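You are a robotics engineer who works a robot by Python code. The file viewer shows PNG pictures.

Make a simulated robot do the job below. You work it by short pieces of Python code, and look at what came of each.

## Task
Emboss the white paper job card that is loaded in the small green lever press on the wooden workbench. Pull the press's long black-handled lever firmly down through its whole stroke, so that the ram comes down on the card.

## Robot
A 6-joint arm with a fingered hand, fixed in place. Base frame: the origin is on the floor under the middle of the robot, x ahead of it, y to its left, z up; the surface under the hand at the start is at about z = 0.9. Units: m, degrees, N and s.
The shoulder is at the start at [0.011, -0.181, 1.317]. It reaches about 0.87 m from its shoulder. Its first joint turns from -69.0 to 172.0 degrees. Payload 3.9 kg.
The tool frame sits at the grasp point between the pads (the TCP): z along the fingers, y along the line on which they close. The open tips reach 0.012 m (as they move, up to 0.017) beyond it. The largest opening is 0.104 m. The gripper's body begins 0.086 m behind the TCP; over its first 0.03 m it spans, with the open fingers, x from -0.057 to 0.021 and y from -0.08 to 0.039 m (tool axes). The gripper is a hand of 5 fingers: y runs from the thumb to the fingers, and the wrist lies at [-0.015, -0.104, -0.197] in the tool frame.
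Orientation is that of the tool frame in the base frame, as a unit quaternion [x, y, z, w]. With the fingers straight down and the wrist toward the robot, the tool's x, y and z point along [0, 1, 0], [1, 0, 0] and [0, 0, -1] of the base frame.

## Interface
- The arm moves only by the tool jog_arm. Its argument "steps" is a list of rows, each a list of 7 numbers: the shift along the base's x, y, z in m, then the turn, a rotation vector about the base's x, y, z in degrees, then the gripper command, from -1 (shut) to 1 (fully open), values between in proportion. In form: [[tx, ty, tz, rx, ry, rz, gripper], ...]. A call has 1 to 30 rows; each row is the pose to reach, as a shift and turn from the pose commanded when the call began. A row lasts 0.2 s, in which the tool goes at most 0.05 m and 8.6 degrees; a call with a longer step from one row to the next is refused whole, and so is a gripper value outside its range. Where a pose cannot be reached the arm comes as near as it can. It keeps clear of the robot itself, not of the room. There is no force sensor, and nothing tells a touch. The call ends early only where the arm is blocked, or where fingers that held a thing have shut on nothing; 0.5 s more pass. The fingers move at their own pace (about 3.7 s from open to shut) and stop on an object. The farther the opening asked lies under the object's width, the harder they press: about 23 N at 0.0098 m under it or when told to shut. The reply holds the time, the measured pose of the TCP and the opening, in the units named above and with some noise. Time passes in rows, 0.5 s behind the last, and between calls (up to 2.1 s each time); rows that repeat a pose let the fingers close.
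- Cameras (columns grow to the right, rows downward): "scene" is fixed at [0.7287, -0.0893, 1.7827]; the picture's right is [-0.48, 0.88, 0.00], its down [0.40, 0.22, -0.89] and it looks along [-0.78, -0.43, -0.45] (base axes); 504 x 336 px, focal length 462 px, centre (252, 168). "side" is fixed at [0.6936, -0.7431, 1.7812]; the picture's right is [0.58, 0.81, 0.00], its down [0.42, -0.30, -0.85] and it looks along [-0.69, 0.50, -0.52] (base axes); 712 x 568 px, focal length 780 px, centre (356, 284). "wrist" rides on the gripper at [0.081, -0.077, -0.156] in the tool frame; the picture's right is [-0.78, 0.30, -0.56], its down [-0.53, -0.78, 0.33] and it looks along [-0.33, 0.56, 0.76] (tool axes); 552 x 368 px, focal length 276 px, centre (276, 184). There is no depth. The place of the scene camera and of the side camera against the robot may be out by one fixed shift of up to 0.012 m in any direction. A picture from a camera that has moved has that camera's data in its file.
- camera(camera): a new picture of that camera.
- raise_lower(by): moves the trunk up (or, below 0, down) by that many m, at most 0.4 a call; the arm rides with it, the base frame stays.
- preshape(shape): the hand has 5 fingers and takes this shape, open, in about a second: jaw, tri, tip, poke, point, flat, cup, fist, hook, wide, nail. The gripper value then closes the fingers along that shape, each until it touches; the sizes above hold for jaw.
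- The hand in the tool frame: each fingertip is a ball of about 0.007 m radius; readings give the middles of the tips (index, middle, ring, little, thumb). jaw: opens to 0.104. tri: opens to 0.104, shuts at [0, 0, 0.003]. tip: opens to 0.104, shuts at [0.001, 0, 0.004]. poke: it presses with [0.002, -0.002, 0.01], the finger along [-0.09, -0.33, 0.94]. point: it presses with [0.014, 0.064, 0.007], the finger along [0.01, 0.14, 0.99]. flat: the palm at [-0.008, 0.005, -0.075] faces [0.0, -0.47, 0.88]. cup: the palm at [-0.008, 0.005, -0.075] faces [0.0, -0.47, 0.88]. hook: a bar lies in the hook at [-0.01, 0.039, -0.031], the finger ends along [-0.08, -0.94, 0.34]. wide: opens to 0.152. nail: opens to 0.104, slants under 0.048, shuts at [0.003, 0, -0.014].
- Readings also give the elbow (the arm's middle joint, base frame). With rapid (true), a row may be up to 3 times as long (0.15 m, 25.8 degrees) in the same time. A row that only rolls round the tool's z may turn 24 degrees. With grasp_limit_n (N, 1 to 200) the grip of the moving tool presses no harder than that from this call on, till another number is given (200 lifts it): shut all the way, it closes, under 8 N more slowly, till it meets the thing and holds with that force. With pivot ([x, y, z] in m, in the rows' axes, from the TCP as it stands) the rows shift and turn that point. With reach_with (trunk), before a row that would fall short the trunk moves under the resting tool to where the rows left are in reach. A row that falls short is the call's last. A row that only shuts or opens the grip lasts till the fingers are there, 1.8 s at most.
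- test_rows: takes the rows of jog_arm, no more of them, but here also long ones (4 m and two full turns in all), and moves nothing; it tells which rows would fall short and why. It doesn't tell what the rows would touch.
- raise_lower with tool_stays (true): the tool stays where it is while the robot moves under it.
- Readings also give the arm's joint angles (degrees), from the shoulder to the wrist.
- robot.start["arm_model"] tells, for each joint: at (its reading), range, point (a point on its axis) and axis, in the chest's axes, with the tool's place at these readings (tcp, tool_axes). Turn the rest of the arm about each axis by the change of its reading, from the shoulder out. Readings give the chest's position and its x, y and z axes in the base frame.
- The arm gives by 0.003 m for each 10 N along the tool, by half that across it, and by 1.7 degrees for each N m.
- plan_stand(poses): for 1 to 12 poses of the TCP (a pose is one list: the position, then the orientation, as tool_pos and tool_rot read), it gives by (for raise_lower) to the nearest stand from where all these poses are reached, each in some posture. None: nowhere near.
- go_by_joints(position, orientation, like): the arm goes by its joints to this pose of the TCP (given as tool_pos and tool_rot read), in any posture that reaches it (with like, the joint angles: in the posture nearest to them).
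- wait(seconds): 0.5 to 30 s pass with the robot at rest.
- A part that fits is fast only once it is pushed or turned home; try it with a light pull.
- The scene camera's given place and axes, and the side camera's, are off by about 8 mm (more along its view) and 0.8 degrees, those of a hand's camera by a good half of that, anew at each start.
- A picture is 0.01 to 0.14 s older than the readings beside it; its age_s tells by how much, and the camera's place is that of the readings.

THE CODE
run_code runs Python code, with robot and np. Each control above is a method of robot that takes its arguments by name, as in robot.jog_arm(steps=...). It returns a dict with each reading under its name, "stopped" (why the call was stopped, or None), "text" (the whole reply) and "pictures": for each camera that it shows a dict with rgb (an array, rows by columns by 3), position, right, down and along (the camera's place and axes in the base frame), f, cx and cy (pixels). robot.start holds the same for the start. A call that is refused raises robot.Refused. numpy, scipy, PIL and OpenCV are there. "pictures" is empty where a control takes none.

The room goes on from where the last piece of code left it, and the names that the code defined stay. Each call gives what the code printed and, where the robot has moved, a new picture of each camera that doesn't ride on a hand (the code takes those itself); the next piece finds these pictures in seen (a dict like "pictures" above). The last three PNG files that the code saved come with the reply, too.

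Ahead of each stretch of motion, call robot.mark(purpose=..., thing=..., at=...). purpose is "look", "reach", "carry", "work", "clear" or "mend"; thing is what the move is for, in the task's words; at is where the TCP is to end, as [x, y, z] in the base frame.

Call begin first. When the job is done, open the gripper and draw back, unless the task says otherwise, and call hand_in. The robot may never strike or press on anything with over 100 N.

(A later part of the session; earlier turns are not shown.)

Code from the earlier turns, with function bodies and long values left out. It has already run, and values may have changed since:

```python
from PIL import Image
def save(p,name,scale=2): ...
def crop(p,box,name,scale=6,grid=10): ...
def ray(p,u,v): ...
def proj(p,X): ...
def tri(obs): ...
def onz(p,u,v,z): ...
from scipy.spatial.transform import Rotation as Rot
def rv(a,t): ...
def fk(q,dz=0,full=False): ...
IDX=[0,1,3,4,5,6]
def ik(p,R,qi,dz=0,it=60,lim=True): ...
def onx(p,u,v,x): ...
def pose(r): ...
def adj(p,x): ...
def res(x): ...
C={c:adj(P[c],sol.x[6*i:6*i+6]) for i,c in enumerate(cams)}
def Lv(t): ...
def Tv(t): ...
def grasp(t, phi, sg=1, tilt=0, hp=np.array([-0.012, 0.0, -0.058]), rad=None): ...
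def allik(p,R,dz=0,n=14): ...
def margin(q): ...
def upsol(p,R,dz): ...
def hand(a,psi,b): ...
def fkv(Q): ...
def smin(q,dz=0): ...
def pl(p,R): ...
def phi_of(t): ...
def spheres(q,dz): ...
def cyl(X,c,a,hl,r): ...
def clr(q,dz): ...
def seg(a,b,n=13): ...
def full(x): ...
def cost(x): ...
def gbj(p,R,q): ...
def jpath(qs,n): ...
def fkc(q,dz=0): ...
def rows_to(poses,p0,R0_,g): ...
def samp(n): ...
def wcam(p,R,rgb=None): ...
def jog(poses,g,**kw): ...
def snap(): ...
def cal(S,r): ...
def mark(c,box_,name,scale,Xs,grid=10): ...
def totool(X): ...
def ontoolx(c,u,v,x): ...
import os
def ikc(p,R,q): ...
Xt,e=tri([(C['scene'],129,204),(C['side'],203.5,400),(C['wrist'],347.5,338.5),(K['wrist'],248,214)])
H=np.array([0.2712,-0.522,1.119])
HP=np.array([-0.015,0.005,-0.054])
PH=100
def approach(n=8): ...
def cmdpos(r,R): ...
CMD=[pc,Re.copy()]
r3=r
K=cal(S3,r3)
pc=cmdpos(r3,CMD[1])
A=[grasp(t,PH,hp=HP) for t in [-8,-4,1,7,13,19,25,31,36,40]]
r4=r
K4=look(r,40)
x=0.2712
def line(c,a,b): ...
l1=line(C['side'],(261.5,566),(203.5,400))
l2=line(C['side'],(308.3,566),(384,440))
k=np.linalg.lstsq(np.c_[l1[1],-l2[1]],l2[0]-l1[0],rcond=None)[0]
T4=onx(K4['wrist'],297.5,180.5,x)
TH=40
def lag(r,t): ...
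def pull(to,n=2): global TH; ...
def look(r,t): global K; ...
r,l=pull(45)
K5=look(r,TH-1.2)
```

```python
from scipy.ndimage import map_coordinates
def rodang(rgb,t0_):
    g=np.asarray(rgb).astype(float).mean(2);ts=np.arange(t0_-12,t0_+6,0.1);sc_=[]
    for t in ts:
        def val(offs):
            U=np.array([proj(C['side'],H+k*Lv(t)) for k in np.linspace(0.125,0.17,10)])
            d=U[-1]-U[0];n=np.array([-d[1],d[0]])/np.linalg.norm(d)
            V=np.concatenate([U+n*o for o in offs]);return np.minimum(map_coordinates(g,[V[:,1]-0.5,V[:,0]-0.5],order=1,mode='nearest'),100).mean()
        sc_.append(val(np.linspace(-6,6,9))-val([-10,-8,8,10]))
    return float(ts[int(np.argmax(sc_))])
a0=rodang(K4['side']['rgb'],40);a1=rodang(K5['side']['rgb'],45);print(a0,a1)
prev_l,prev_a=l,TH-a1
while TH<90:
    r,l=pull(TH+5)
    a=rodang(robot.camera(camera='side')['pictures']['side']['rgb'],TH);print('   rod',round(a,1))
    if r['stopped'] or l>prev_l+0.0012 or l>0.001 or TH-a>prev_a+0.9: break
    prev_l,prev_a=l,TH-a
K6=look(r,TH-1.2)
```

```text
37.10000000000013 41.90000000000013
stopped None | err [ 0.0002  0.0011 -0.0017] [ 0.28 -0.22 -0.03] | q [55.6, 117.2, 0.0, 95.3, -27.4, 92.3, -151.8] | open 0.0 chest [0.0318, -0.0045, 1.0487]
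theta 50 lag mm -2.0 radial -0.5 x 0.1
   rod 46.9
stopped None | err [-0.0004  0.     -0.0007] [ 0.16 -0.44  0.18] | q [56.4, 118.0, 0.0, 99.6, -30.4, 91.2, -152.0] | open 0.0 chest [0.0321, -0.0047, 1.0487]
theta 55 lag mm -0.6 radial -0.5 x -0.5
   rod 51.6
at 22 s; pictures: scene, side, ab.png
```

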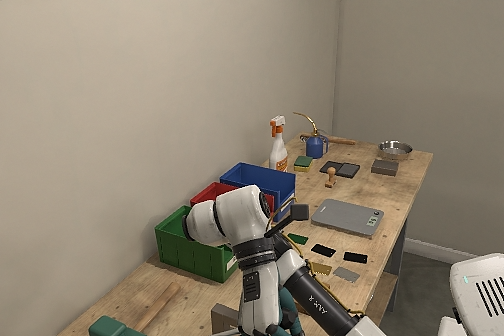

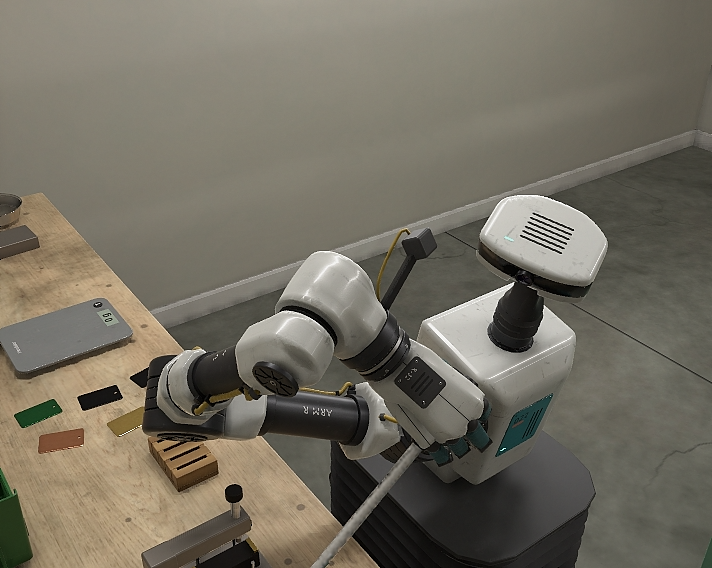

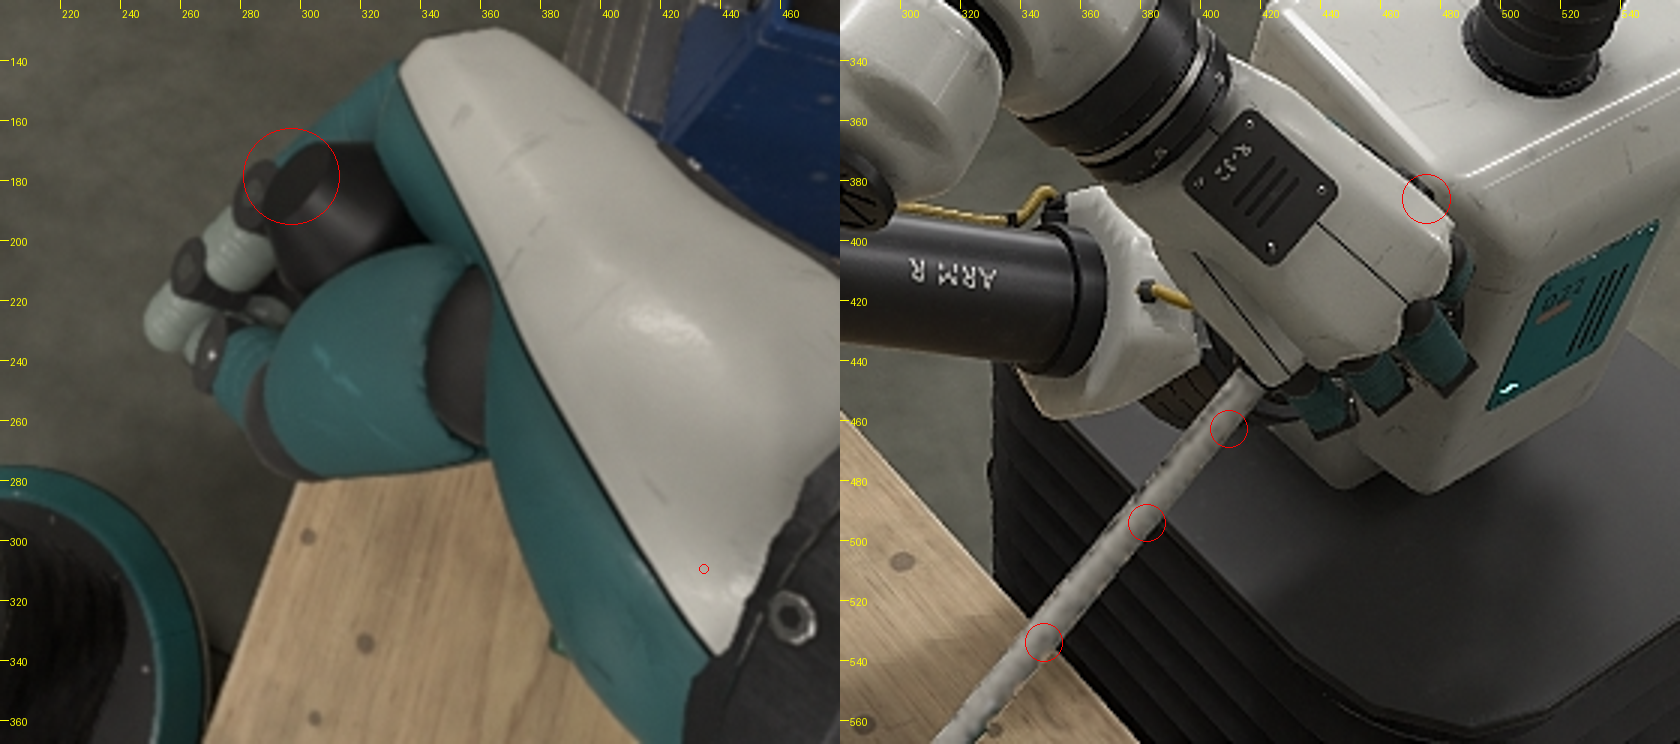

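```python
prev_l,prev_a=l,TH-a;st=4
while TH<90:
    r,l=pull(TH+st);st=5
    a=rodang(robot.camera(camera='side')['pictures']['side']['rgb'],TH);print('   rod',round(a,1))
    if r['stopped'] or l>prev_l+0.0018 or l>0.0015 or TH-a>prev_a+0.9: break
    prev_l,prev_a=l,TH-a
K7=look(r,TH-1.2)
```

```text
stopped None | err [ 0.      0.0001 -0.0015] [ 0.38 -0.17  0.09] | q [56.8, 118.3, 0.0, 103.1, -32.9, 90.2, -151.7] | open 0.0 chest [0.0315, -0.0046, 1.0487]
theta 59 lag mm -1.5 radial -1.0 x -0.0
   rod 55.5
stopped None | err [0.0012 0.002  0.0009] [ 0.35 -0.12  0.13] | q [57.3, 119.0, 0.0, 107.5, -36.1, 89.0, -151.3] | open 0.0 chest [0.0317, -0.0046, 1.0487]
theta 64 lag mm -0.1 radial 1.9 x 1.2
   rod 61.0
stopped None | err [0.0015 0.0005 0.0011] [ 0.36 -0.2   0.14] | q [57.5, 119.6, 0.0, 111.7, -39.4, 88.0, -151.0] | open 0.0 chest [0.0315, -0.0042, 1.0487]
theta 69 lag mm 0.8 radial 0.5 x 1.4
   rod 65.3
stopped None | err [ 0.0016  0.     -0.0004] [ 0.44 -0.29  0.32] | q [58.0, 119.6, 0.0, 115.9, -43.2, 87.2, -150.3] | open 0.0 chest [0.0316, -0.0052, 1.049]
theta 74 lag mm -0.4 radial -0.4 x 1.5
   rod 70.7
stopped stopped in row 2: the arm was blocked; the commanded pose is now the measured one | err [ 0.0031 -0.0031  0.0217] [ 2.21 -2.46 -0.25] | q [58.3, 121.5, 0.0, 117.1, -45.1, 85.6, -151.3] | open 0.0 chest [0.0306, -0.004, 1.0496]
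theta 79 lag mm 21.8 radial -0.9 x 0.9
   rod 70.7
at 27 s; pictures: scene, side, ab.png
```

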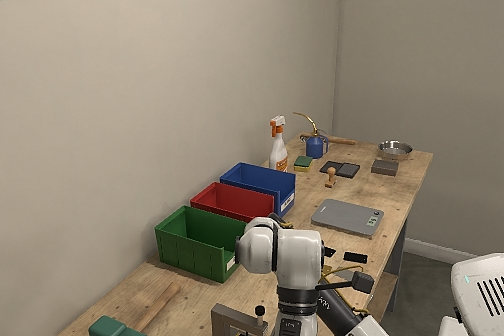

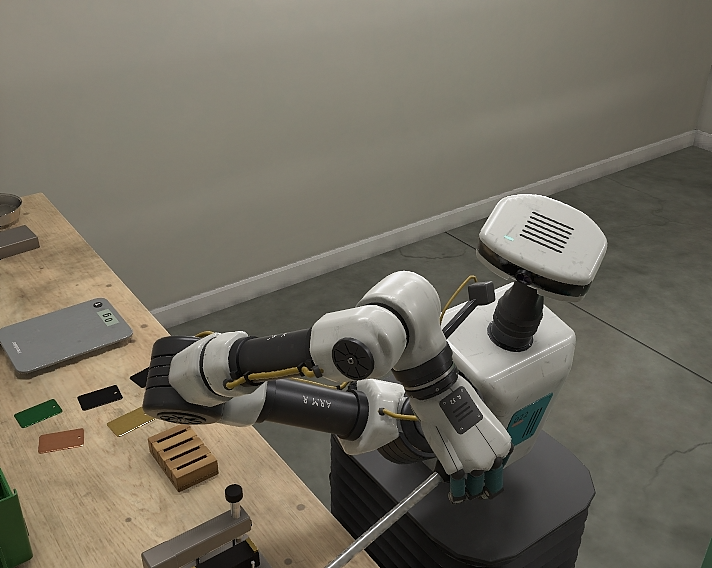

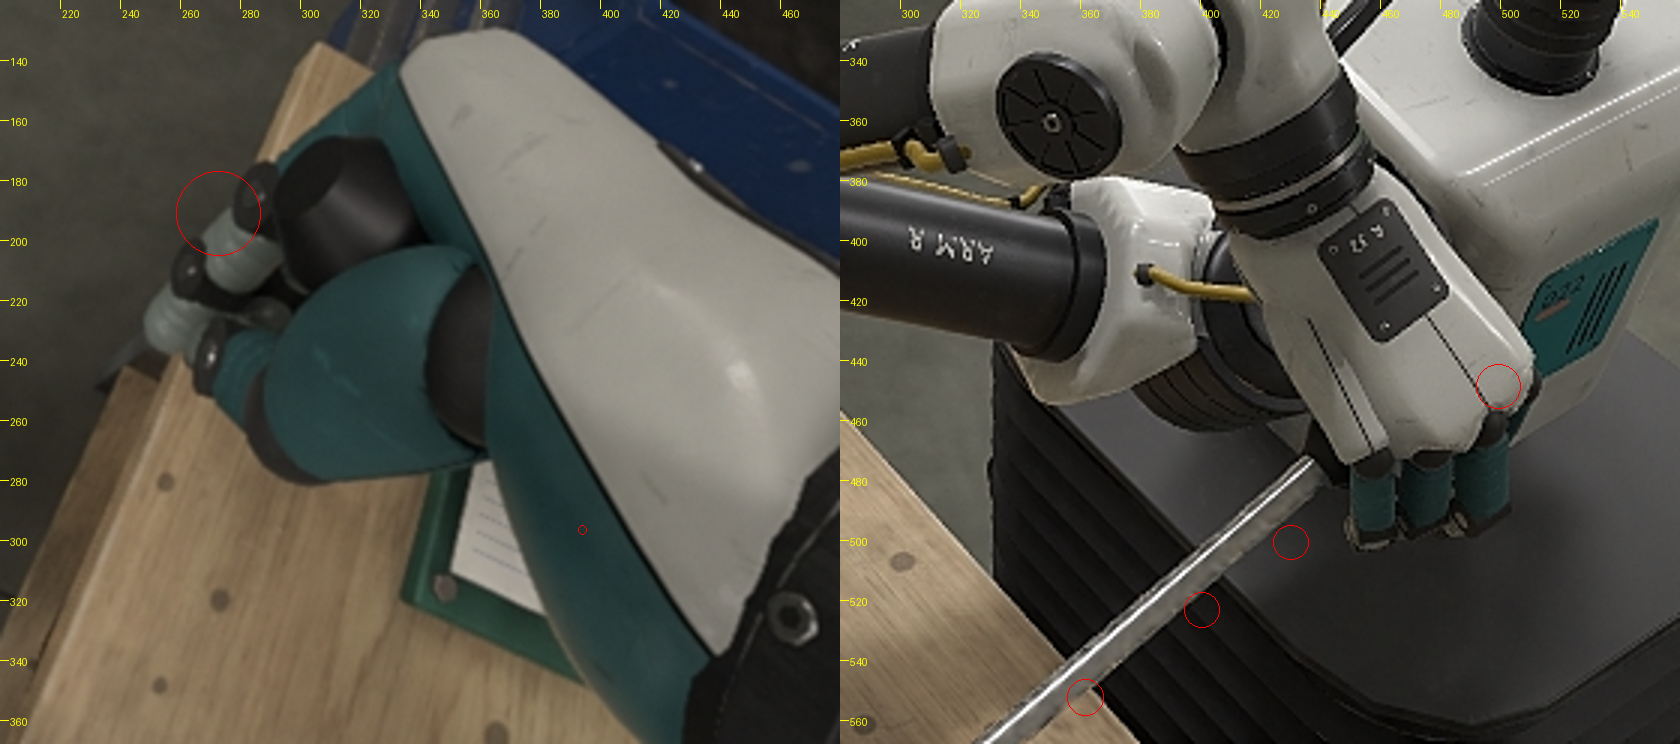

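```python
print(r['text']);r7=r
rr=robot.camera(camera='side');print(rr['text'])
p7,R7=pose(r7);print('cmd',cmdpos(r7,R7),p7)
T7=onx(K7['wrist'],302,177,0.2725);print('handle top',T7,np.degrees(np.arctan2((T7-H)[1],(T7-H)[2])))
crop(K7['wrist'],(320,260,410,368),'c.png',9)
print('card corner',tri([(C['wrist'],146.5,297.7),(K7['wrist'],350,310)]))
print('bolt',tri([(C['wrist'],150,302.7),(K7['wrist'],348,315.5)]))
```

```text
clock: 26.6
tool_pos: [0.261, -0.255, 1.1399]
tool_rot: [0.694, 0.708, 0.035, -0.127]
opening: 0.0
shape: jaw
fingertips: [[0.008, 0.0011, 0.0021], [-0.0108, 0.005, 0.0023], [-0.0266, -0.0007, 0.0013], [-0.0427, 0.0062, -0.0129], [-0.002, 0.0006, -0.0009]]
joint angles: [58.3, 121.5, 0.0, 117.1, -45.1, 85.6, -151.3]
elbow: [-0.0325, -0.463, 1.184]
joints allow a turn about the tool's z of: [40.0, -30.0]
trunk travel left (down, up): [-0.16, 0.298]
chest position: [0.0306, -0.004, 1.0496]
chest axes: [[0.9734, 0.001, -0.2291], [-0.0001, 1.0, 0.0038], [0.2291, -0.0037, 0.9734]]
stopped in row 2: the arm was blocked; the commanded pose is now the measured one
taken
cmd [ 0.2617 -0.2563  1.1375] [ 0.261  -0.255   1.1399]
handle top [ 0.2725 -0.2453  1.2089] 72.00797178952969
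card corner (array([ 0.2745, -0.4479,  0.9442]), [array([ 0.1, -0.2]), array([-0. ,  0.5])])
bolt (array([ 0.2708, -0.4648,  0.9149]), [array([ 0.2, -0.4]), array([-0.1,  0.7])])
at 27 s; pictures: scene, side, c.png
```

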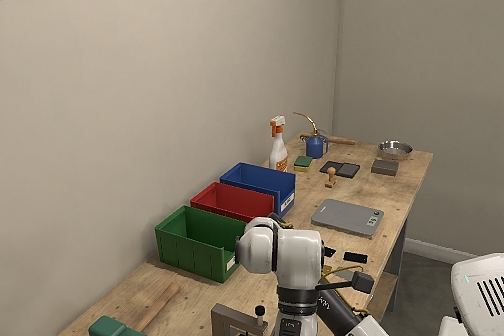

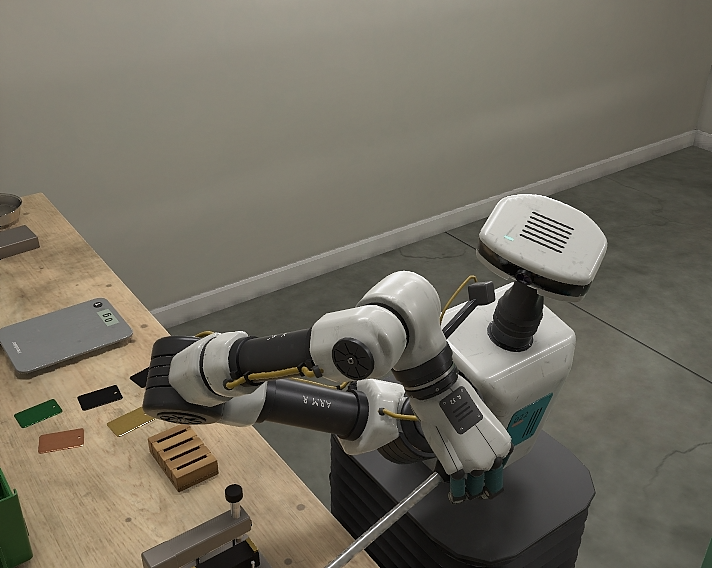

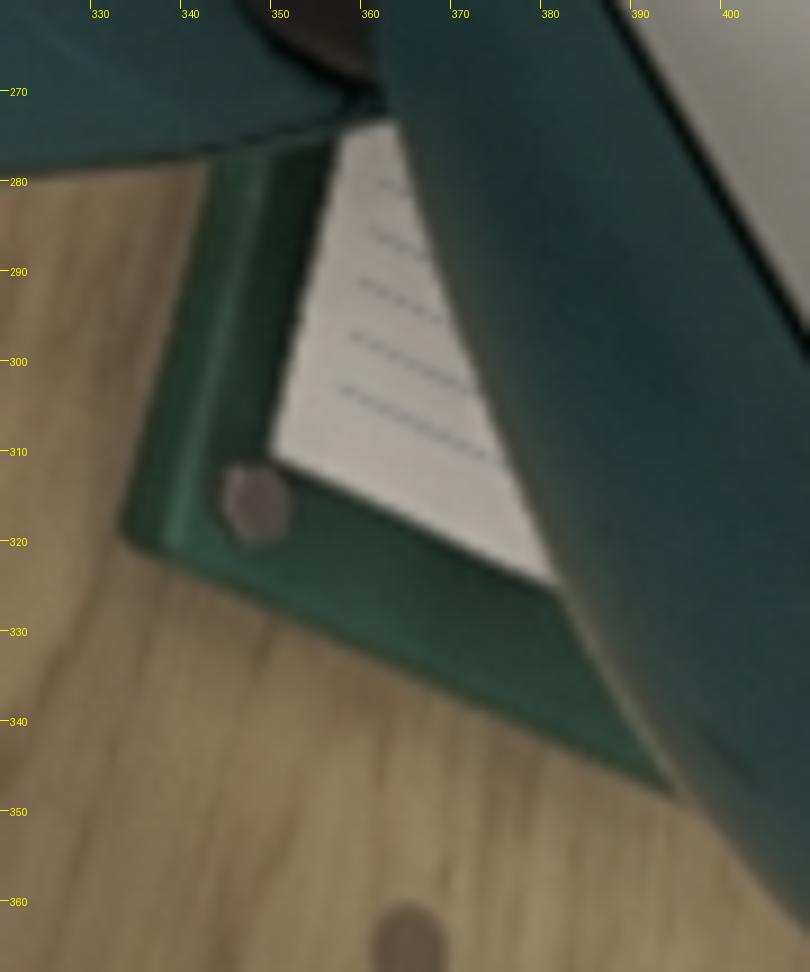

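```python
pc=cmdpos(r7,R7);CMD=[pc,R7.copy()];Tn=Tv(72.5)
robot.mark(purpose='work',thing="the press's black-handled lever",at=[float(v) for v in p7+0.002*Tn])
r=jog([(pc+Tn*d,R7) for d in [0.003,0.0055,0.0075,0.009]],-1);print(r['text'])
p,R=pose(r);print('hand moved mm',1e3*(p+R@HP-p7-R7@HP)@Tn,'lag',1e3*(CMD[0]-p)@Tn)
K8=look(r,72);print('rod',rodang(K8['side']['rgb'],76),rodang(K7['side']['rgb'],76));r8=r
```

```text
stopped None | err [-0.0007 -0.0014  0.0085] [ 0.3  -0.28 -0.38] | q [58.5, 120.9, 0.0, 117.6, -45.6, 85.4, -150.5] | open 0.0 chest [0.0301, -0.0043, 1.0501]
clock: 27.6
tool_pos: [0.261, -0.255, 1.1374]
tool_rot: [0.696, 0.706, 0.039, -0.127]
opening: 0.0
shape: jaw
fingertips: [[0.008, 0.0011, 0.0021], [-0.0108, 0.005, 0.0023], [-0.0266, -0.0007, 0.0013], [-0.0427, 0.0062, -0.0129], [-0.002, 0.0006, -0.0009]]
joint angles: [58.5, 120.9, 0.0, 117.6, -45.6, 85.4, -150.5]
elbow: [-0.0293, -0.4652, 1.1832]
joints allow a turn about the tool's z of: [40.0, -30.0]
trunk travel left (down, up): [-0.16, 0.298]
chest position: [0.0301, -0.0043, 1.0501]
chest axes: [[0.9737, 0.0008, -0.228], [0.0001, 1.0, 0.0038], [0.228, -0.0037, 0.9736]]
hand moved mm 2.363721293650621 lag 8.488491862077076
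rod 70.9999999999996 70.69999999999962
at 28 s; pictures: scene, side, ab.png
```

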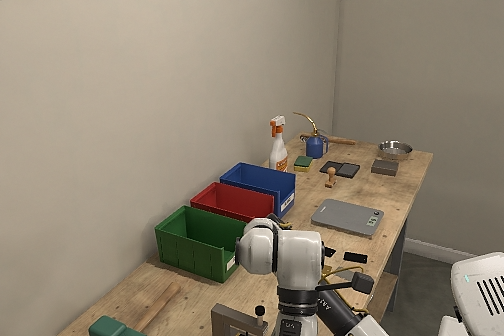

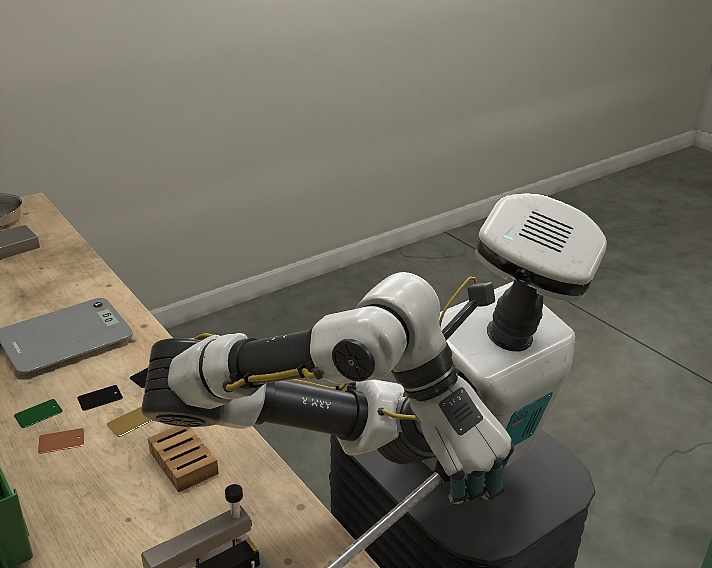

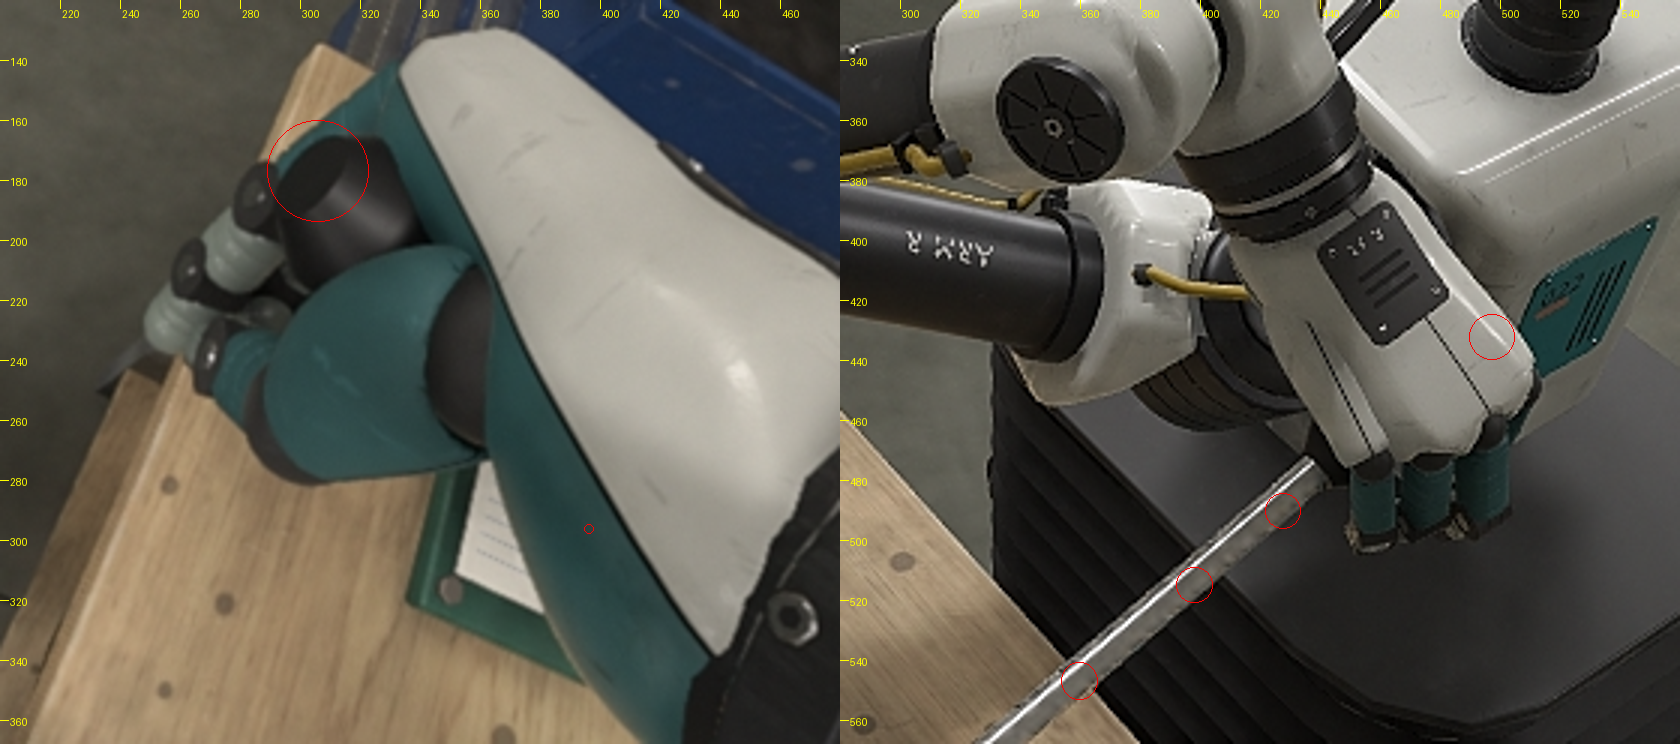

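```python
r=jog([(pc+Tn*d,R7) for d in [0.0115,0.0135,0.015]],-1);print(r['text'])
p,R=pose(r);print('hand moved mm',1e3*(p+R@HP-p7-R7@HP)@Tn,'lag',1e3*(CMD[0]-p)@Tn)
K9=look(r,72);print('rod',rodang(K9['side']['rgb'],76));r9=r
```

```text
stopped None | err [ 0.0009 -0.0005  0.0126] [ 0.48 -0.6  -0.35] | q [58.6, 120.4, 0.0, 117.8, -45.9, 85.1, -149.9] | open 0.0 chest [0.0292, -0.0052, 1.049]
clock: 28.3
tool_pos: [0.2626, -0.2523, 1.1358]
tool_rot: [0.695, 0.706, 0.042, -0.126]
opening: 0.0
shape: jaw
fingertips: [[0.008, 0.0011, 0.0021], [-0.0108, 0.005, 0.0023], [-0.0266, -0.0007, 0.0013], [-0.0427, 0.0062, -0.0129], [-0.002, 0.0006, -0.0009]]
joint angles: [58.6, 120.4, 0.0, 117.8, -45.9, 85.1, -149.9]
elbow: [-0.0285, -0.4666, 1.1807]
joints allow a turn about the tool's z of: [40.0, -30.0]
trunk travel left (down, up): [-0.16, 0.298]
chest position: [0.0292, -0.0052, 1.049]
chest axes: [[0.9738, 0.0008, -0.2272], [0.0002, 1.0, 0.0041], [0.2272, -0.0041, 0.9738]]
hand moved mm 4.676186945645596 lag 12.150639082218367
rod 71.0999999999996
at 28 s; pictures: scene, side, ab.png
```

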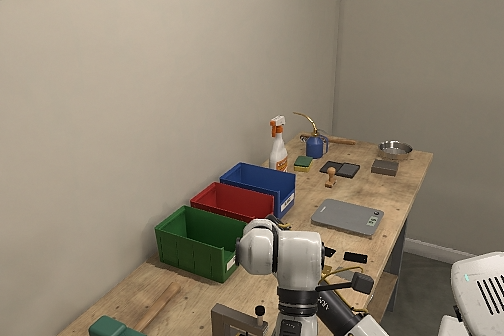

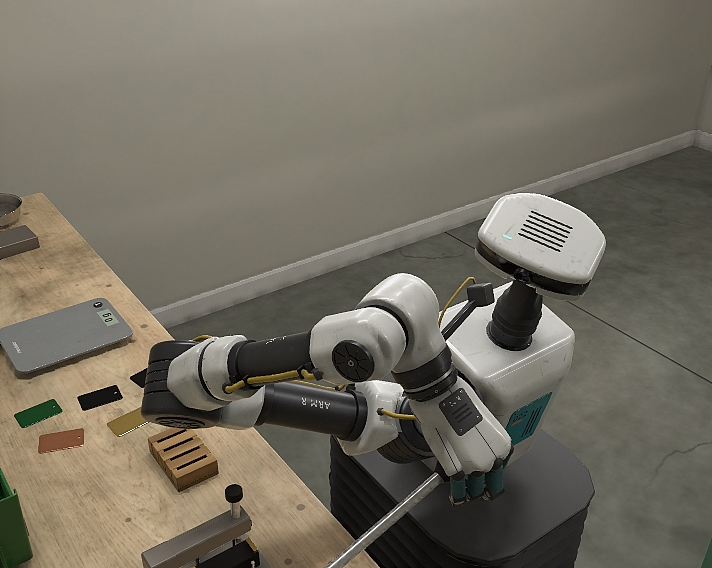

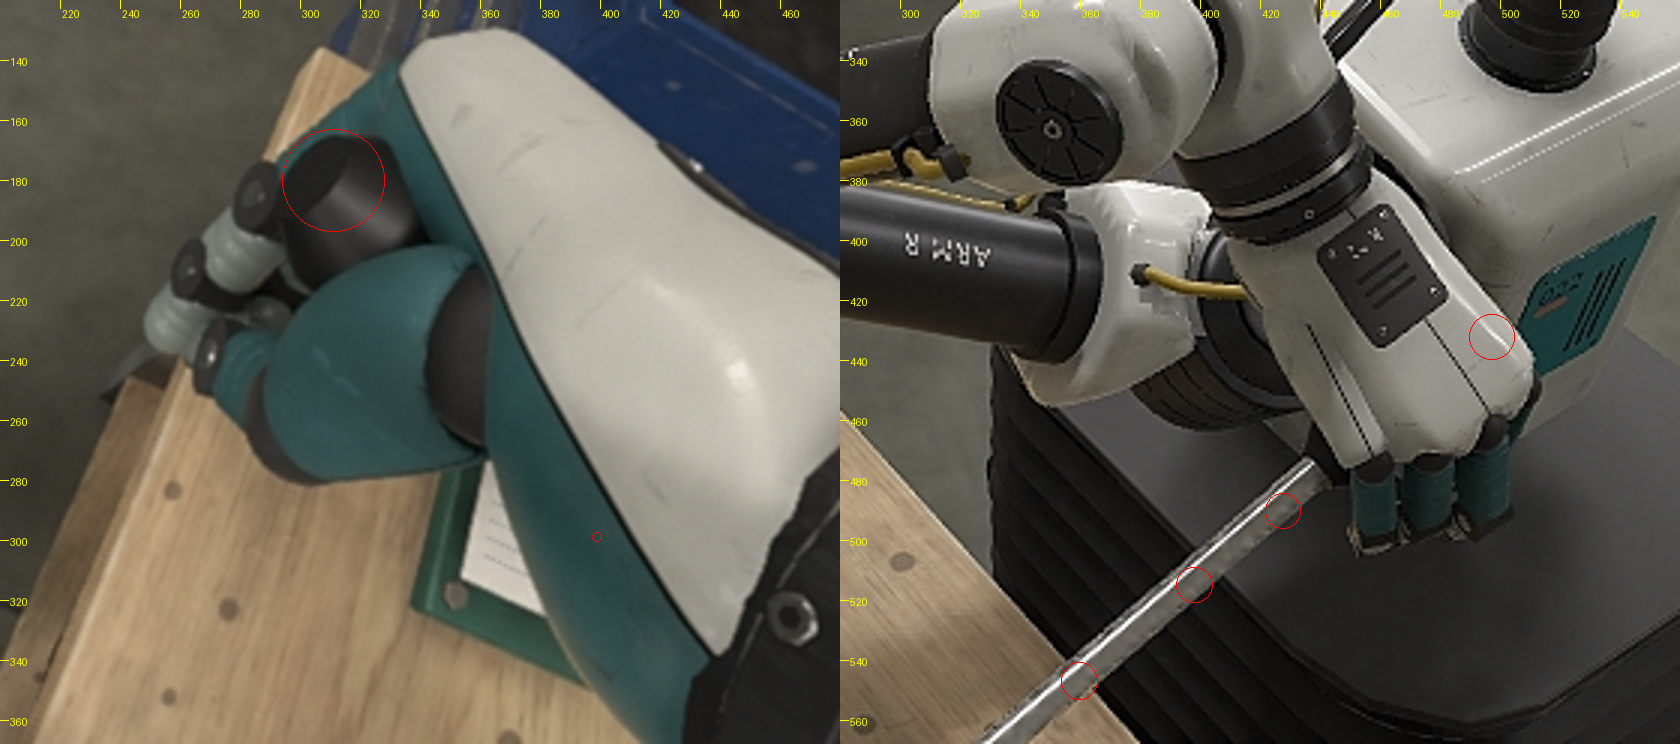

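```python
from scipy.spatial.transform import Slerp
def interp(a,b,us):
    sl=Slerp([0,1],Rot.from_matrix([a[1],b[1]]));return [(a[0]+(b[0]-a[0])*u,sl(u).as_matrix()) for u in us]
tgt=grasp(70,PH,hp=HP)
A=interp((CMD[0],CMD[1]),tgt,[0.08,0.2,0.34,0.48,0.62,0.76,0.9,1.0])
robot.mark(purpose='clear',thing="the press's black-handled lever",at=[float(v) for v in tgt[0]])
r=jog(A,np.linspace(-0.88,-0.15,8));TH=70;lag(r,70);print(r['text'])
K10=look(r,68.8);print('rod',rodang(K10['side']['rgb'],72));r10=r
print(cmdpos(r,CMD[1]),CMD[0])
```

```text
stopped None | err [ 0.0022  0.002  -0.0008] [-0.51  0.83 -0.26] | q [56.3, 121.6, 0.0, 112.3, -39.2, 87.5, -151.8] | open 0.0424 chest [0.0314, -0.0053, 1.0482]
theta 70 lag mm -1.5 radial 1.9 x 2.7
clock: 30.3
tool_pos: [0.2601, -0.2531, 1.1597]
tool_rot: [0.686, 0.702, 0.054, -0.185]
opening: 0.0424
shape: jaw
fingertips: [[0.0064, 0.0294, 0.0046], [-0.0109, 0.0285, 0.0038], [-0.0274, 0.0295, -0.0003], [-0.0425, 0.0326, -0.0126], [-0.0005, -0.0295, 0.0026]]
joint angles: [56.3, 121.6, 0.0, 112.3, -39.2, 87.5, -151.8]
elbow: [-0.027, -0.4641, 1.1899]
joints allow a turn about the tool's z of: [40.0, -30.0]
trunk travel left (down, up): [-0.16, 0.298]
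chest position: [0.0314, -0.0053, 1.0482]
chest axes: [[0.973, 0.001, -0.2308], [0.0, 1.0, 0.0043], [0.2308, -0.0042, 0.973]]
rod 65.70000000000007
[ 0.2571 -0.2551  1.1605] [ 0.2579 -0.2551  1.1605]
at 30 s; pictures: scene, side, ab.png
```

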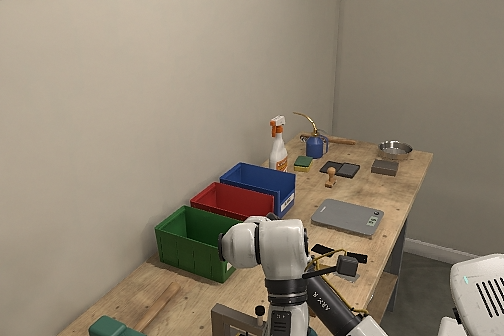

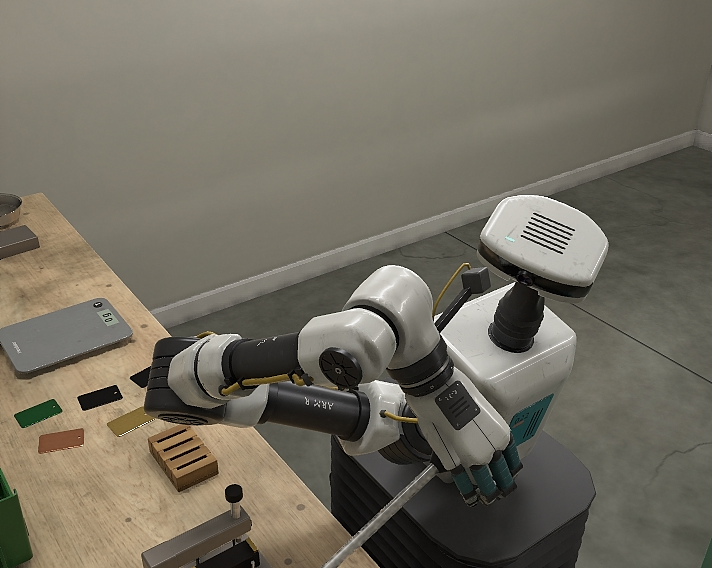

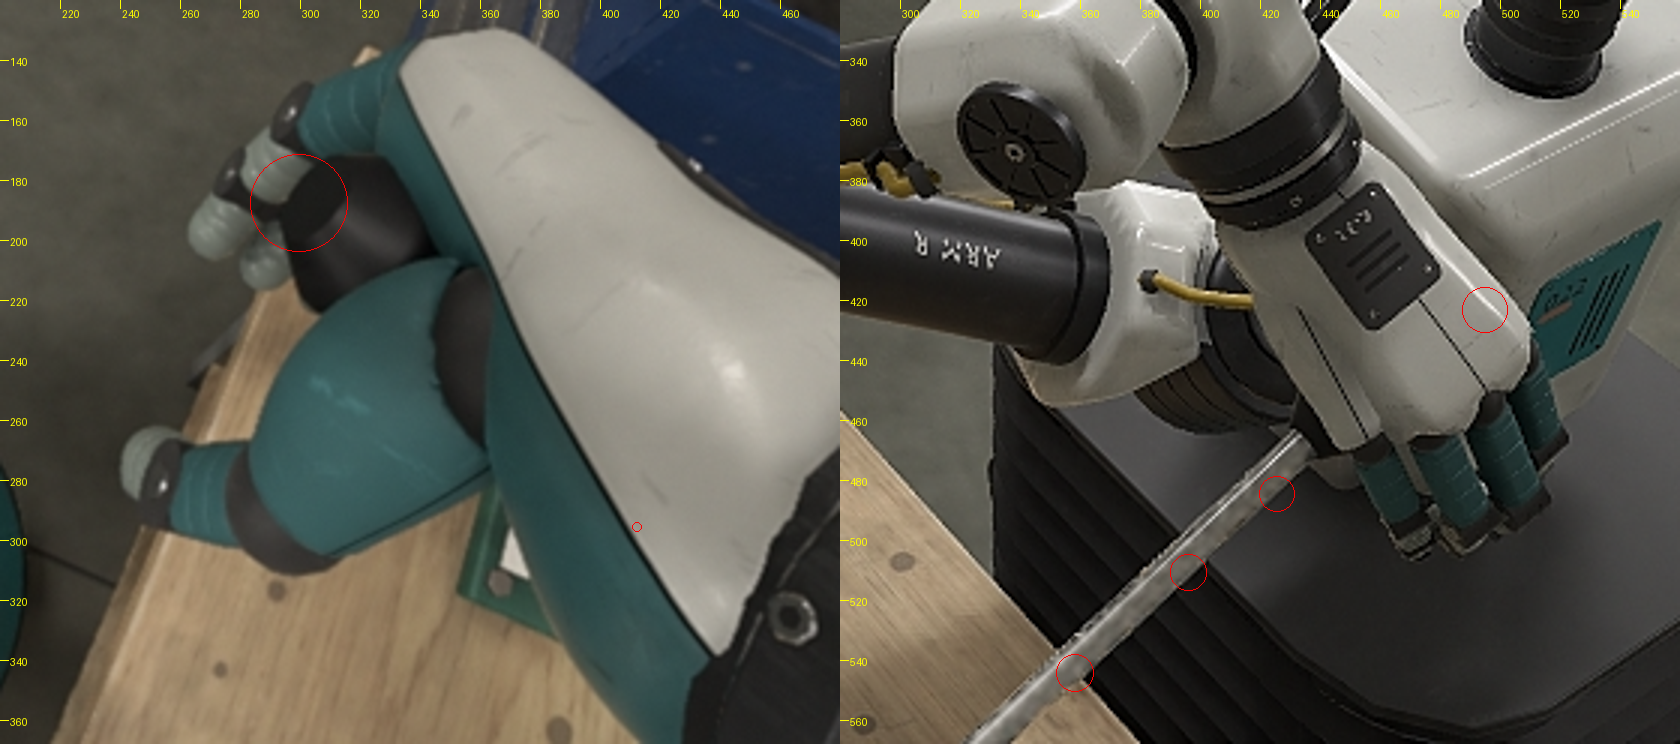

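```python
HR=np.array([-0.015,0.003,-0.054])
A1=[grasp(t,PH,hp=HR) for t in [67,62,56,50,44,38,32,26,20,15,12]]
A2=[grasp(t,PH,hp=HR) for t in [9,4,-1,-5,-8]]+[grasp(-10,ph,hp=np.array([-0.015,y,z])) for ph,y,z in [(98.5,0.003,-0.052),(95.5,0.003,-0.042),(92.5,0.003,-0.032),(91,0.003,-0.027)]]
q=np.array(r10['joint angles']);cl=[]
for P_ in A1+A2:
    q,e=ikc(*P_,q);cl.append(clr(q,0))
print(cl,np.round(q),e)
t=robot.test_rows(steps=rows_to(A1+A2,*CMD,0))['text'];print(t)
if min(cl)>0.018 and t.startswith('every'):
    robot.mark(purpose='work',thing="the press's black-handled lever",at=[float(v) for v in A1[-1][0]])
    r=jog(A1,np.linspace(-0.15,0.25,len(A1)));r11=r;K11=cal(snap(),r)
    if r['stopped'] is None:
        robot.mark(purpose='clear',thing="the press's black-handled lever",at=[float(v) for v in A2[-1][0]])
        r=jog(A2,np.linspace(0.34,1,len(A2)));print(r['text']);r12=r;K12=cal(snap(),r)
        mark(K12['wrist'],(150,100,450,368),'c.png',3,[(Xt,0.008)],20)
    crop(K11['side'],(250,470,380,568),'a.png',8)
```

```text
[0.057, 0.055, 0.051, 0.048, 0.045, 0.042, 0.039, 0.037, 0.034, 0.032, 0.03, 0.029, 0.027, 0.026, 0.025, 0.024, 0.022, 0.022, 0.023, 0.023] [  27.  110.    0.   35.   16.  105. -146.] 5.855990312263269e-05
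every row is in reach
fingertips at the last pose, as now bent (base frame): [[0.297, -0.537, 1.392], [0.297, -0.535, 1.375], [0.297, -0.536, 1.358], [0.301, -0.545, 1.341], [0.238, -0.539, 1.385]]
stopped None | err [ 0.0025 -0.     -0.002 ] [-0.96  0.55  0.69] | q [40.9, 114.1, 0.0, 60.3, 0.0, 102.6, -151.4] | open 0.0643 chest [0.0325, -0.0049, 1.0485]
stopped None | err [-0.0016  0.0004  0.0005] [-0.48  0.33  1.1 ] | q [23.7, 111.6, 0.0, 32.8, 19.5, 107.9, -146.5] | open 0.0983 chest [0.0323, -0.0046, 1.0485]
clock: 35.8
tool_pos: [0.2671, -0.5411, 1.3852]
tool_rot: [-0.449, -0.464, -0.529, 0.55]
opening: 0.0983
shape: jaw
fingertips: [[0.0061, 0.0553, 0.0049], [-0.0103, 0.0582, 0.0042], [-0.0271, 0.0595, -0.0006], [-0.0429, 0.0576, -0.0193], [0.0, -0.0593, 0.0014]]
joint angles: [23.7, 111.6, 0.0, 32.8, 19.5, 107.9, -146.5]
elbow: [0.0778, -0.4893, 1.1663]
joints allow a turn about the tool's z of: [0.0, -30.0]
trunk travel left (down, up): [-0.16, 0.298]
chest position: [0.0323, -0.0046, 1.0485]
chest axes: [[0.973, 0.0011, -0.2306], [0.0, 1.0, 0.0048], [0.2306, -0.0047, 0.973]]
at 36 s; pictures: scene, side, c.png, a.png
```

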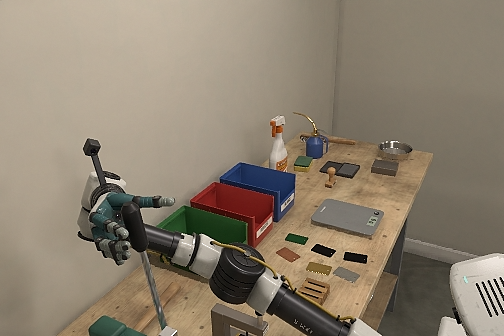

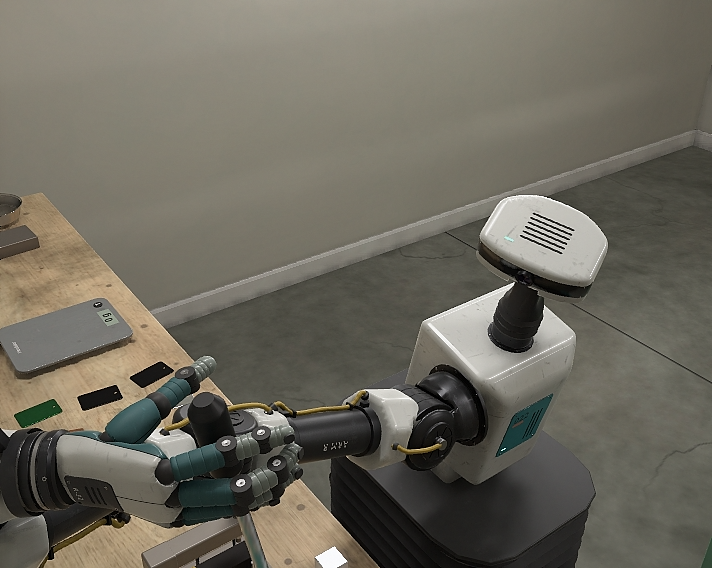

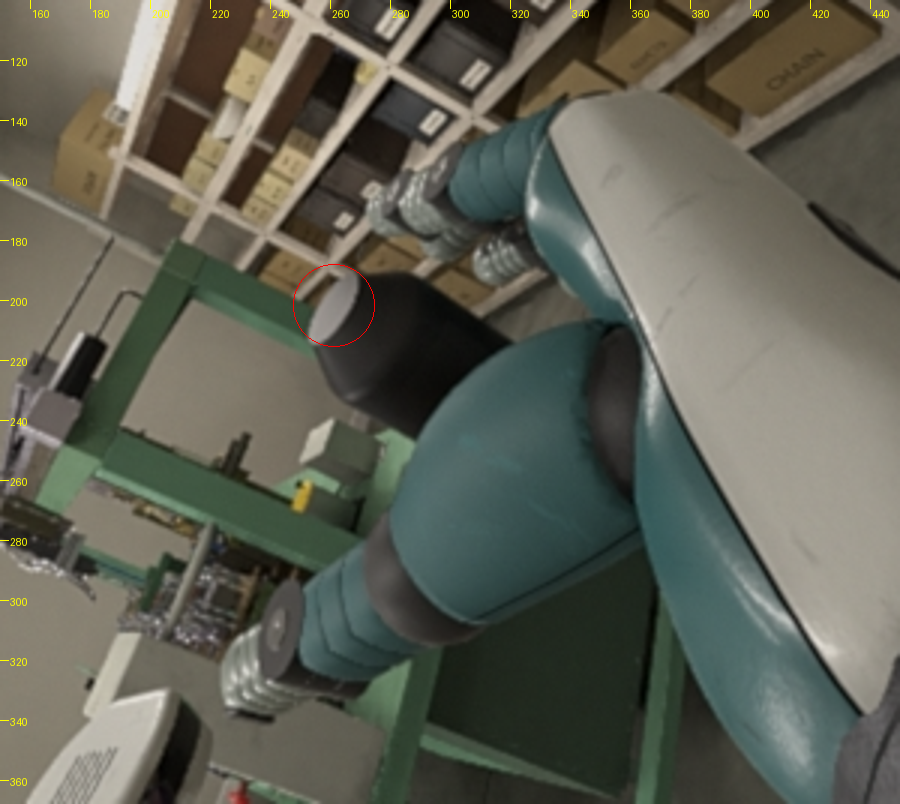

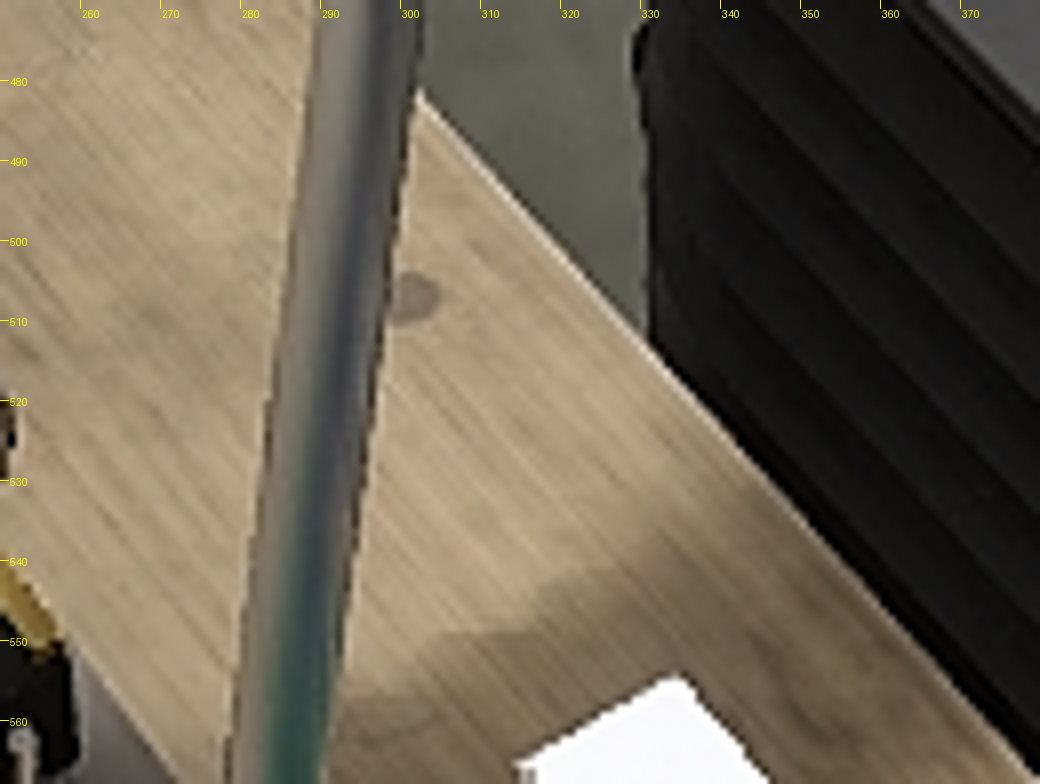

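```python
p,R=pose(r12)
robot.mark(purpose='clear',thing="the press's black-handled lever",at=[float(v) for v in p+[0,0,0.13]])
r=robot.raise_lower(by=0.13);print(r['text'],r['stopped']);r13=r
CP=np.array(r['chest position']);CR=Rot.from_matrix(np.array(r['chest axes']).T).as_matrix()
qn=np.array(r['joint angles']);p,R=pose(r);f=fk(qn,0,True);OFF=f[0]-p;ROFF=f[1]@R.T
CMD=[cmdpos(r,R),R.copy()]
CARD=np.array([0.311,-0.487,0.944]);RAMB=np.array([0.311,-0.487,0.994])
for pit in [85,95,105]:
  for ph in [80,90,100]:
    for pos in [(0.27,-0.33,1.33),(0.27,-0.38,1.3),(0.27,-0.33,1.26),(0.24,-0.36,1.33)]:
        Rg=grasp(pit,ph)[1];q=qn;ok=True
        for P_ in interp((p,R),(np.array(pos),Rg),np.linspace(0.1,1,10)):
            q,e=ikc(*P_,q);ok&=e<1e-3
        c=wcam(np.array(pos),Rg)
        if e<1e-3: print(pit,ph,pos,ok,np.round(q[IDX]),round(smin(q),3),np.round(c['position'],2),np.round(proj(c,CARD)),np.round(proj(c,RAMB)))
```

```text
clock: 37.9
tool_pos: [0.2691, -0.5424, 1.5127]
tool_rot: [-0.449, -0.466, -0.528, 0.55]
opening: 0.0983
shape: jaw
fingertips: [[0.0061, 0.0553, 0.0049], [-0.0103, 0.0582, 0.0042], [-0.0271, 0.0595, -0.0006], [-0.0429, 0.0576, -0.0193], [0.0, -0.0593, 0.0014]]
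joint angles: [4.7, 112.5, 0.0, 32.2, 26.3, 106.8, -152.0]
elbow: [0.0594, -0.4876, 1.3093]
trunk travel left (down, up): [-0.29, 0.168]
chest position: [-0.0101, -0.0058, 1.1843]
chest axes: [[0.9972, 0.0004, -0.0754], [-0.0001, 1.0, 0.0051], [0.0754, -0.0051, 0.9971]] None
85 80 (0.27, -0.33, 1.33) True [  53.  120.  108.  -57.   82. -161.] -0.074 [ 0.17 -0.27  1.48] [239. 330.] [251. 326.]
85 80 (0.27, -0.38, 1.3) True [  75.   88.  105.  -82.  112. -158.] 0.0 [ 0.17 -0.32  1.45] [222. 318.] [234. 313.]
85 80 (0.24, -0.36, 1.33) True [  63.  111.  105.  -63.   95. -162.] -0.057 [ 0.14 -0.3   1.48] [230. 308.] [241. 303.]
85 90 (0.27, -0.33, 1.33) True [  43.  128.  102.  -49.   84. -168.] -0.095 [ 0.19 -0.27  1.5 ] [251. 296.] [262. 294.]
85 90 (0.27, -0.38, 1.3) True [  51.  112.  101.  -63.   95. -167.] -0.06 [ 0.19 -0.32  1.47] [235. 285.] [246. 282.]
85 90 (0.27, -0.33, 1.26) True [  54.  106.  113.  -67.   94. -155.] -0.041 [ 0.19 -0.27  1.43] [267. 294.] [280. 292.]
85 90 (0.24, -0.36, 1.33) True [  51.  121.  100.  -55.   94. -168.] -0.083 [ 0.16 -0.3   1.5 ] [244. 276.] [254. 272.]
85 100 (0.27, -0.33, 1.26) True [  41.  118.  108.  -56.   90. -162.] -0.071 [ 0.22 -0.27  1.44] [279. 266.] [291. 267.]
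95 80 (0.27, -0.33, 1.33) True [  50.  129.  110.  -57.   77. -167.] -0.087 [ 0.17 -0.24  1.47] [202. 319.] [216. 316.]
95 80 (0.27, -0.38, 1.3) True [  62.  107.  109.  -75.   96. -166.] -0.04 [ 0.17 -0.29  1.44] [187. 307.] [201. 302.]
95 80 (0.27, -0.33, 1.26) False [  63.  103.  121.  -76.   94. -154.] -0.028 [ 0.17 -0.24  1.4 ] [222. 315.] [239. 311.]
95 80 (0.24, -0.36, 1.33) True [  59.  120.  108.  -63.   89. -168.] -0.073 [ 0.14 -0.27  1.47] [195. 297.] [208. 293.]
95 90 (0.27, -0.33, 1.33) False [  42.  135.  105.  -50.   80. -172.] -0.107 [ 0.19 -0.24  1.48] [218. 283.] [230. 282.]
95 90 (0.27, -0.38, 1.3) False [  48.  120.  104.  -64.   90. -171.] -0.075 [ 0.19 -0.29  1.45] [203. 272.] [216. 270.]
95 90 (0.27, -0.33, 1.26) True [  48.  119.  116.  -65.   85. -160.] -0.063 [ 0.19 -0.24  1.41] [235. 282.] [250. 281.]
95 100 (0.27, -0.33, 1.26) True [  38.  128.  111.  -56.   84. -165.] -0.087 [ 0.22 -0.24  1.42] [249. 253.] [263. 255.]
105 80 (0.27, -0.33, 1.33) False [  49.  136.  113.  -58.   73. -171.] -0.097 [ 0.17 -0.22  1.45] [165. 306.] [181. 304.]
105 80 (0.27, -0.38, 1.3) False [  57.  116.  113.  -74.   89. -170.] -0.056 [ 0.17 -0.27  1.42] [151. 293.] [168. 290.]
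105 80 (0.27, -0.33, 1.26) True [  56.  119.  125.  -73.   82. -159.] -0.049 [ 0.17 -0.22  1.38] [188. 304.] [207. 301.]
105 90 (0.27, -0.33, 1.26) True [  45.  130.  120.  -64.   78. -163.] -0.077 [ 0.19 -0.21  1.39] [204. 269.] [221. 270.]
105 100 (0.27, -0.33, 1.26) False [  36.  138.  114.  -57.   80. -167.] -0.1 [ 0.22 -0.21  1.4 ] [220. 239.] [235. 242.]
at 38 s; pictures: scene, side
```

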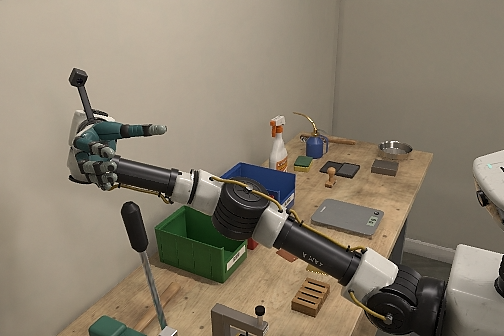

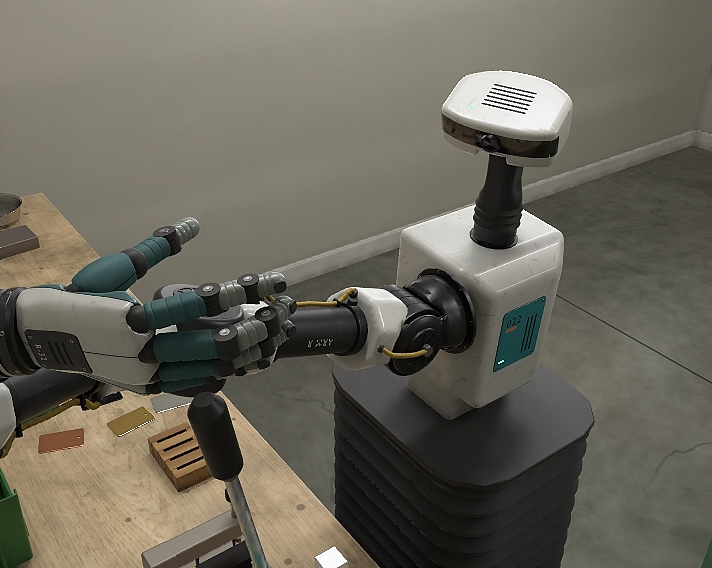

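```python
pg=np.array([0.265,-0.32,1.26]);Rg=grasp(95,99)[1]
n=15;us=np.cumsum(np.r_[0.5,np.ones(n-2),0.5]);us/=us[-1]
ctrl=np.array([0.268,-0.34,1.50])
A=[((1-u)**2*CMD[0]+2*u*(1-u)*ctrl+u*u*pg,Ru) for u,(_,Ru) in zip(us,interp((CMD[0],CMD[1]),(pg,Rg),us))]
LV=np.array([H+k*Lv(-10) for k in np.linspace(0.05,0.28,12)]+[[0.311,-0.487,1.2]])
q=qn;cl=[]
for p_,R_ in A:
    q,e=ikc(p_,R_,q);f=fk(q,0,True)
    loc=(LV-p_)@R_;dh=np.linalg.norm(np.maximum(0,np.maximum(np.array([-0.058,-0.068,-0.129])-loc,loc-[0.024,0.074,0.011])),axis=1).min()
    ds=min(np.linalg.norm(LV-X,axis=1).min()-rad for X,rad in spheres(q,0)+[(f[2][5],0.06),(f[2][6],0.045)])
    cl.append((round(float(min(dh,ds)-0.016),3),round(float(e),3)))
print(cl,np.round(q))
t=robot.test_rows(steps=rows_to(A,*CMD,1))['text'];print(t)
if t.startswith('every') and min(c[0] for c in cl)>0.03:
    robot.mark(purpose='clear',thing="the press's black-handled lever",at=[float(v) for v in pg])
    r=jog(A,1);r14=r;K14=cal(snap(),r)
    save(K14['wrist'],'w.png')
    u=proj(K14['wrist'],CARD).astype(int);print(u)
    crop(K14['wrist'],(int(u[0])-45,int(u[1])-45,int(u[0])+65,int(u[1])+45),'c.png',11)
```

```text
[(0.039, 0.0), (0.042, 0.0), (0.047, 0.0), (0.054, 0.0), (0.063, 0.0), (0.072, 0.0), (0.082, 0.0), (0.093, 0.0), (0.104, 0.0), (0.116, 0.0), (0.128, 0.0), (0.131, 0.0), (0.118, 0.0), (0.106, 0.0), (0.101, 0.0)] [  39.  129.    0.  113.  -56.   83. -164.]
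every row is in reach
fingertips at the last pose, as now bent (base frame): [[0.319, -0.315, 1.248], [0.323, -0.332, 1.249], [0.324, -0.348, 1.254], [0.324, -0.362, 1.274], [0.206, -0.319, 1.269]]
stopped None | err [-0.0041  0.0012 -0.0007] [-0.05 -0.23 -0.08] | q [40.2, 127.3, 0.0, 113.7, -56.9, 84.7, -163.1] | open 0.0983 chest [-0.0104, -0.0034, 1.185]
[253 254]
at 41 s; pictures: scene, side, w.png, c.png
```

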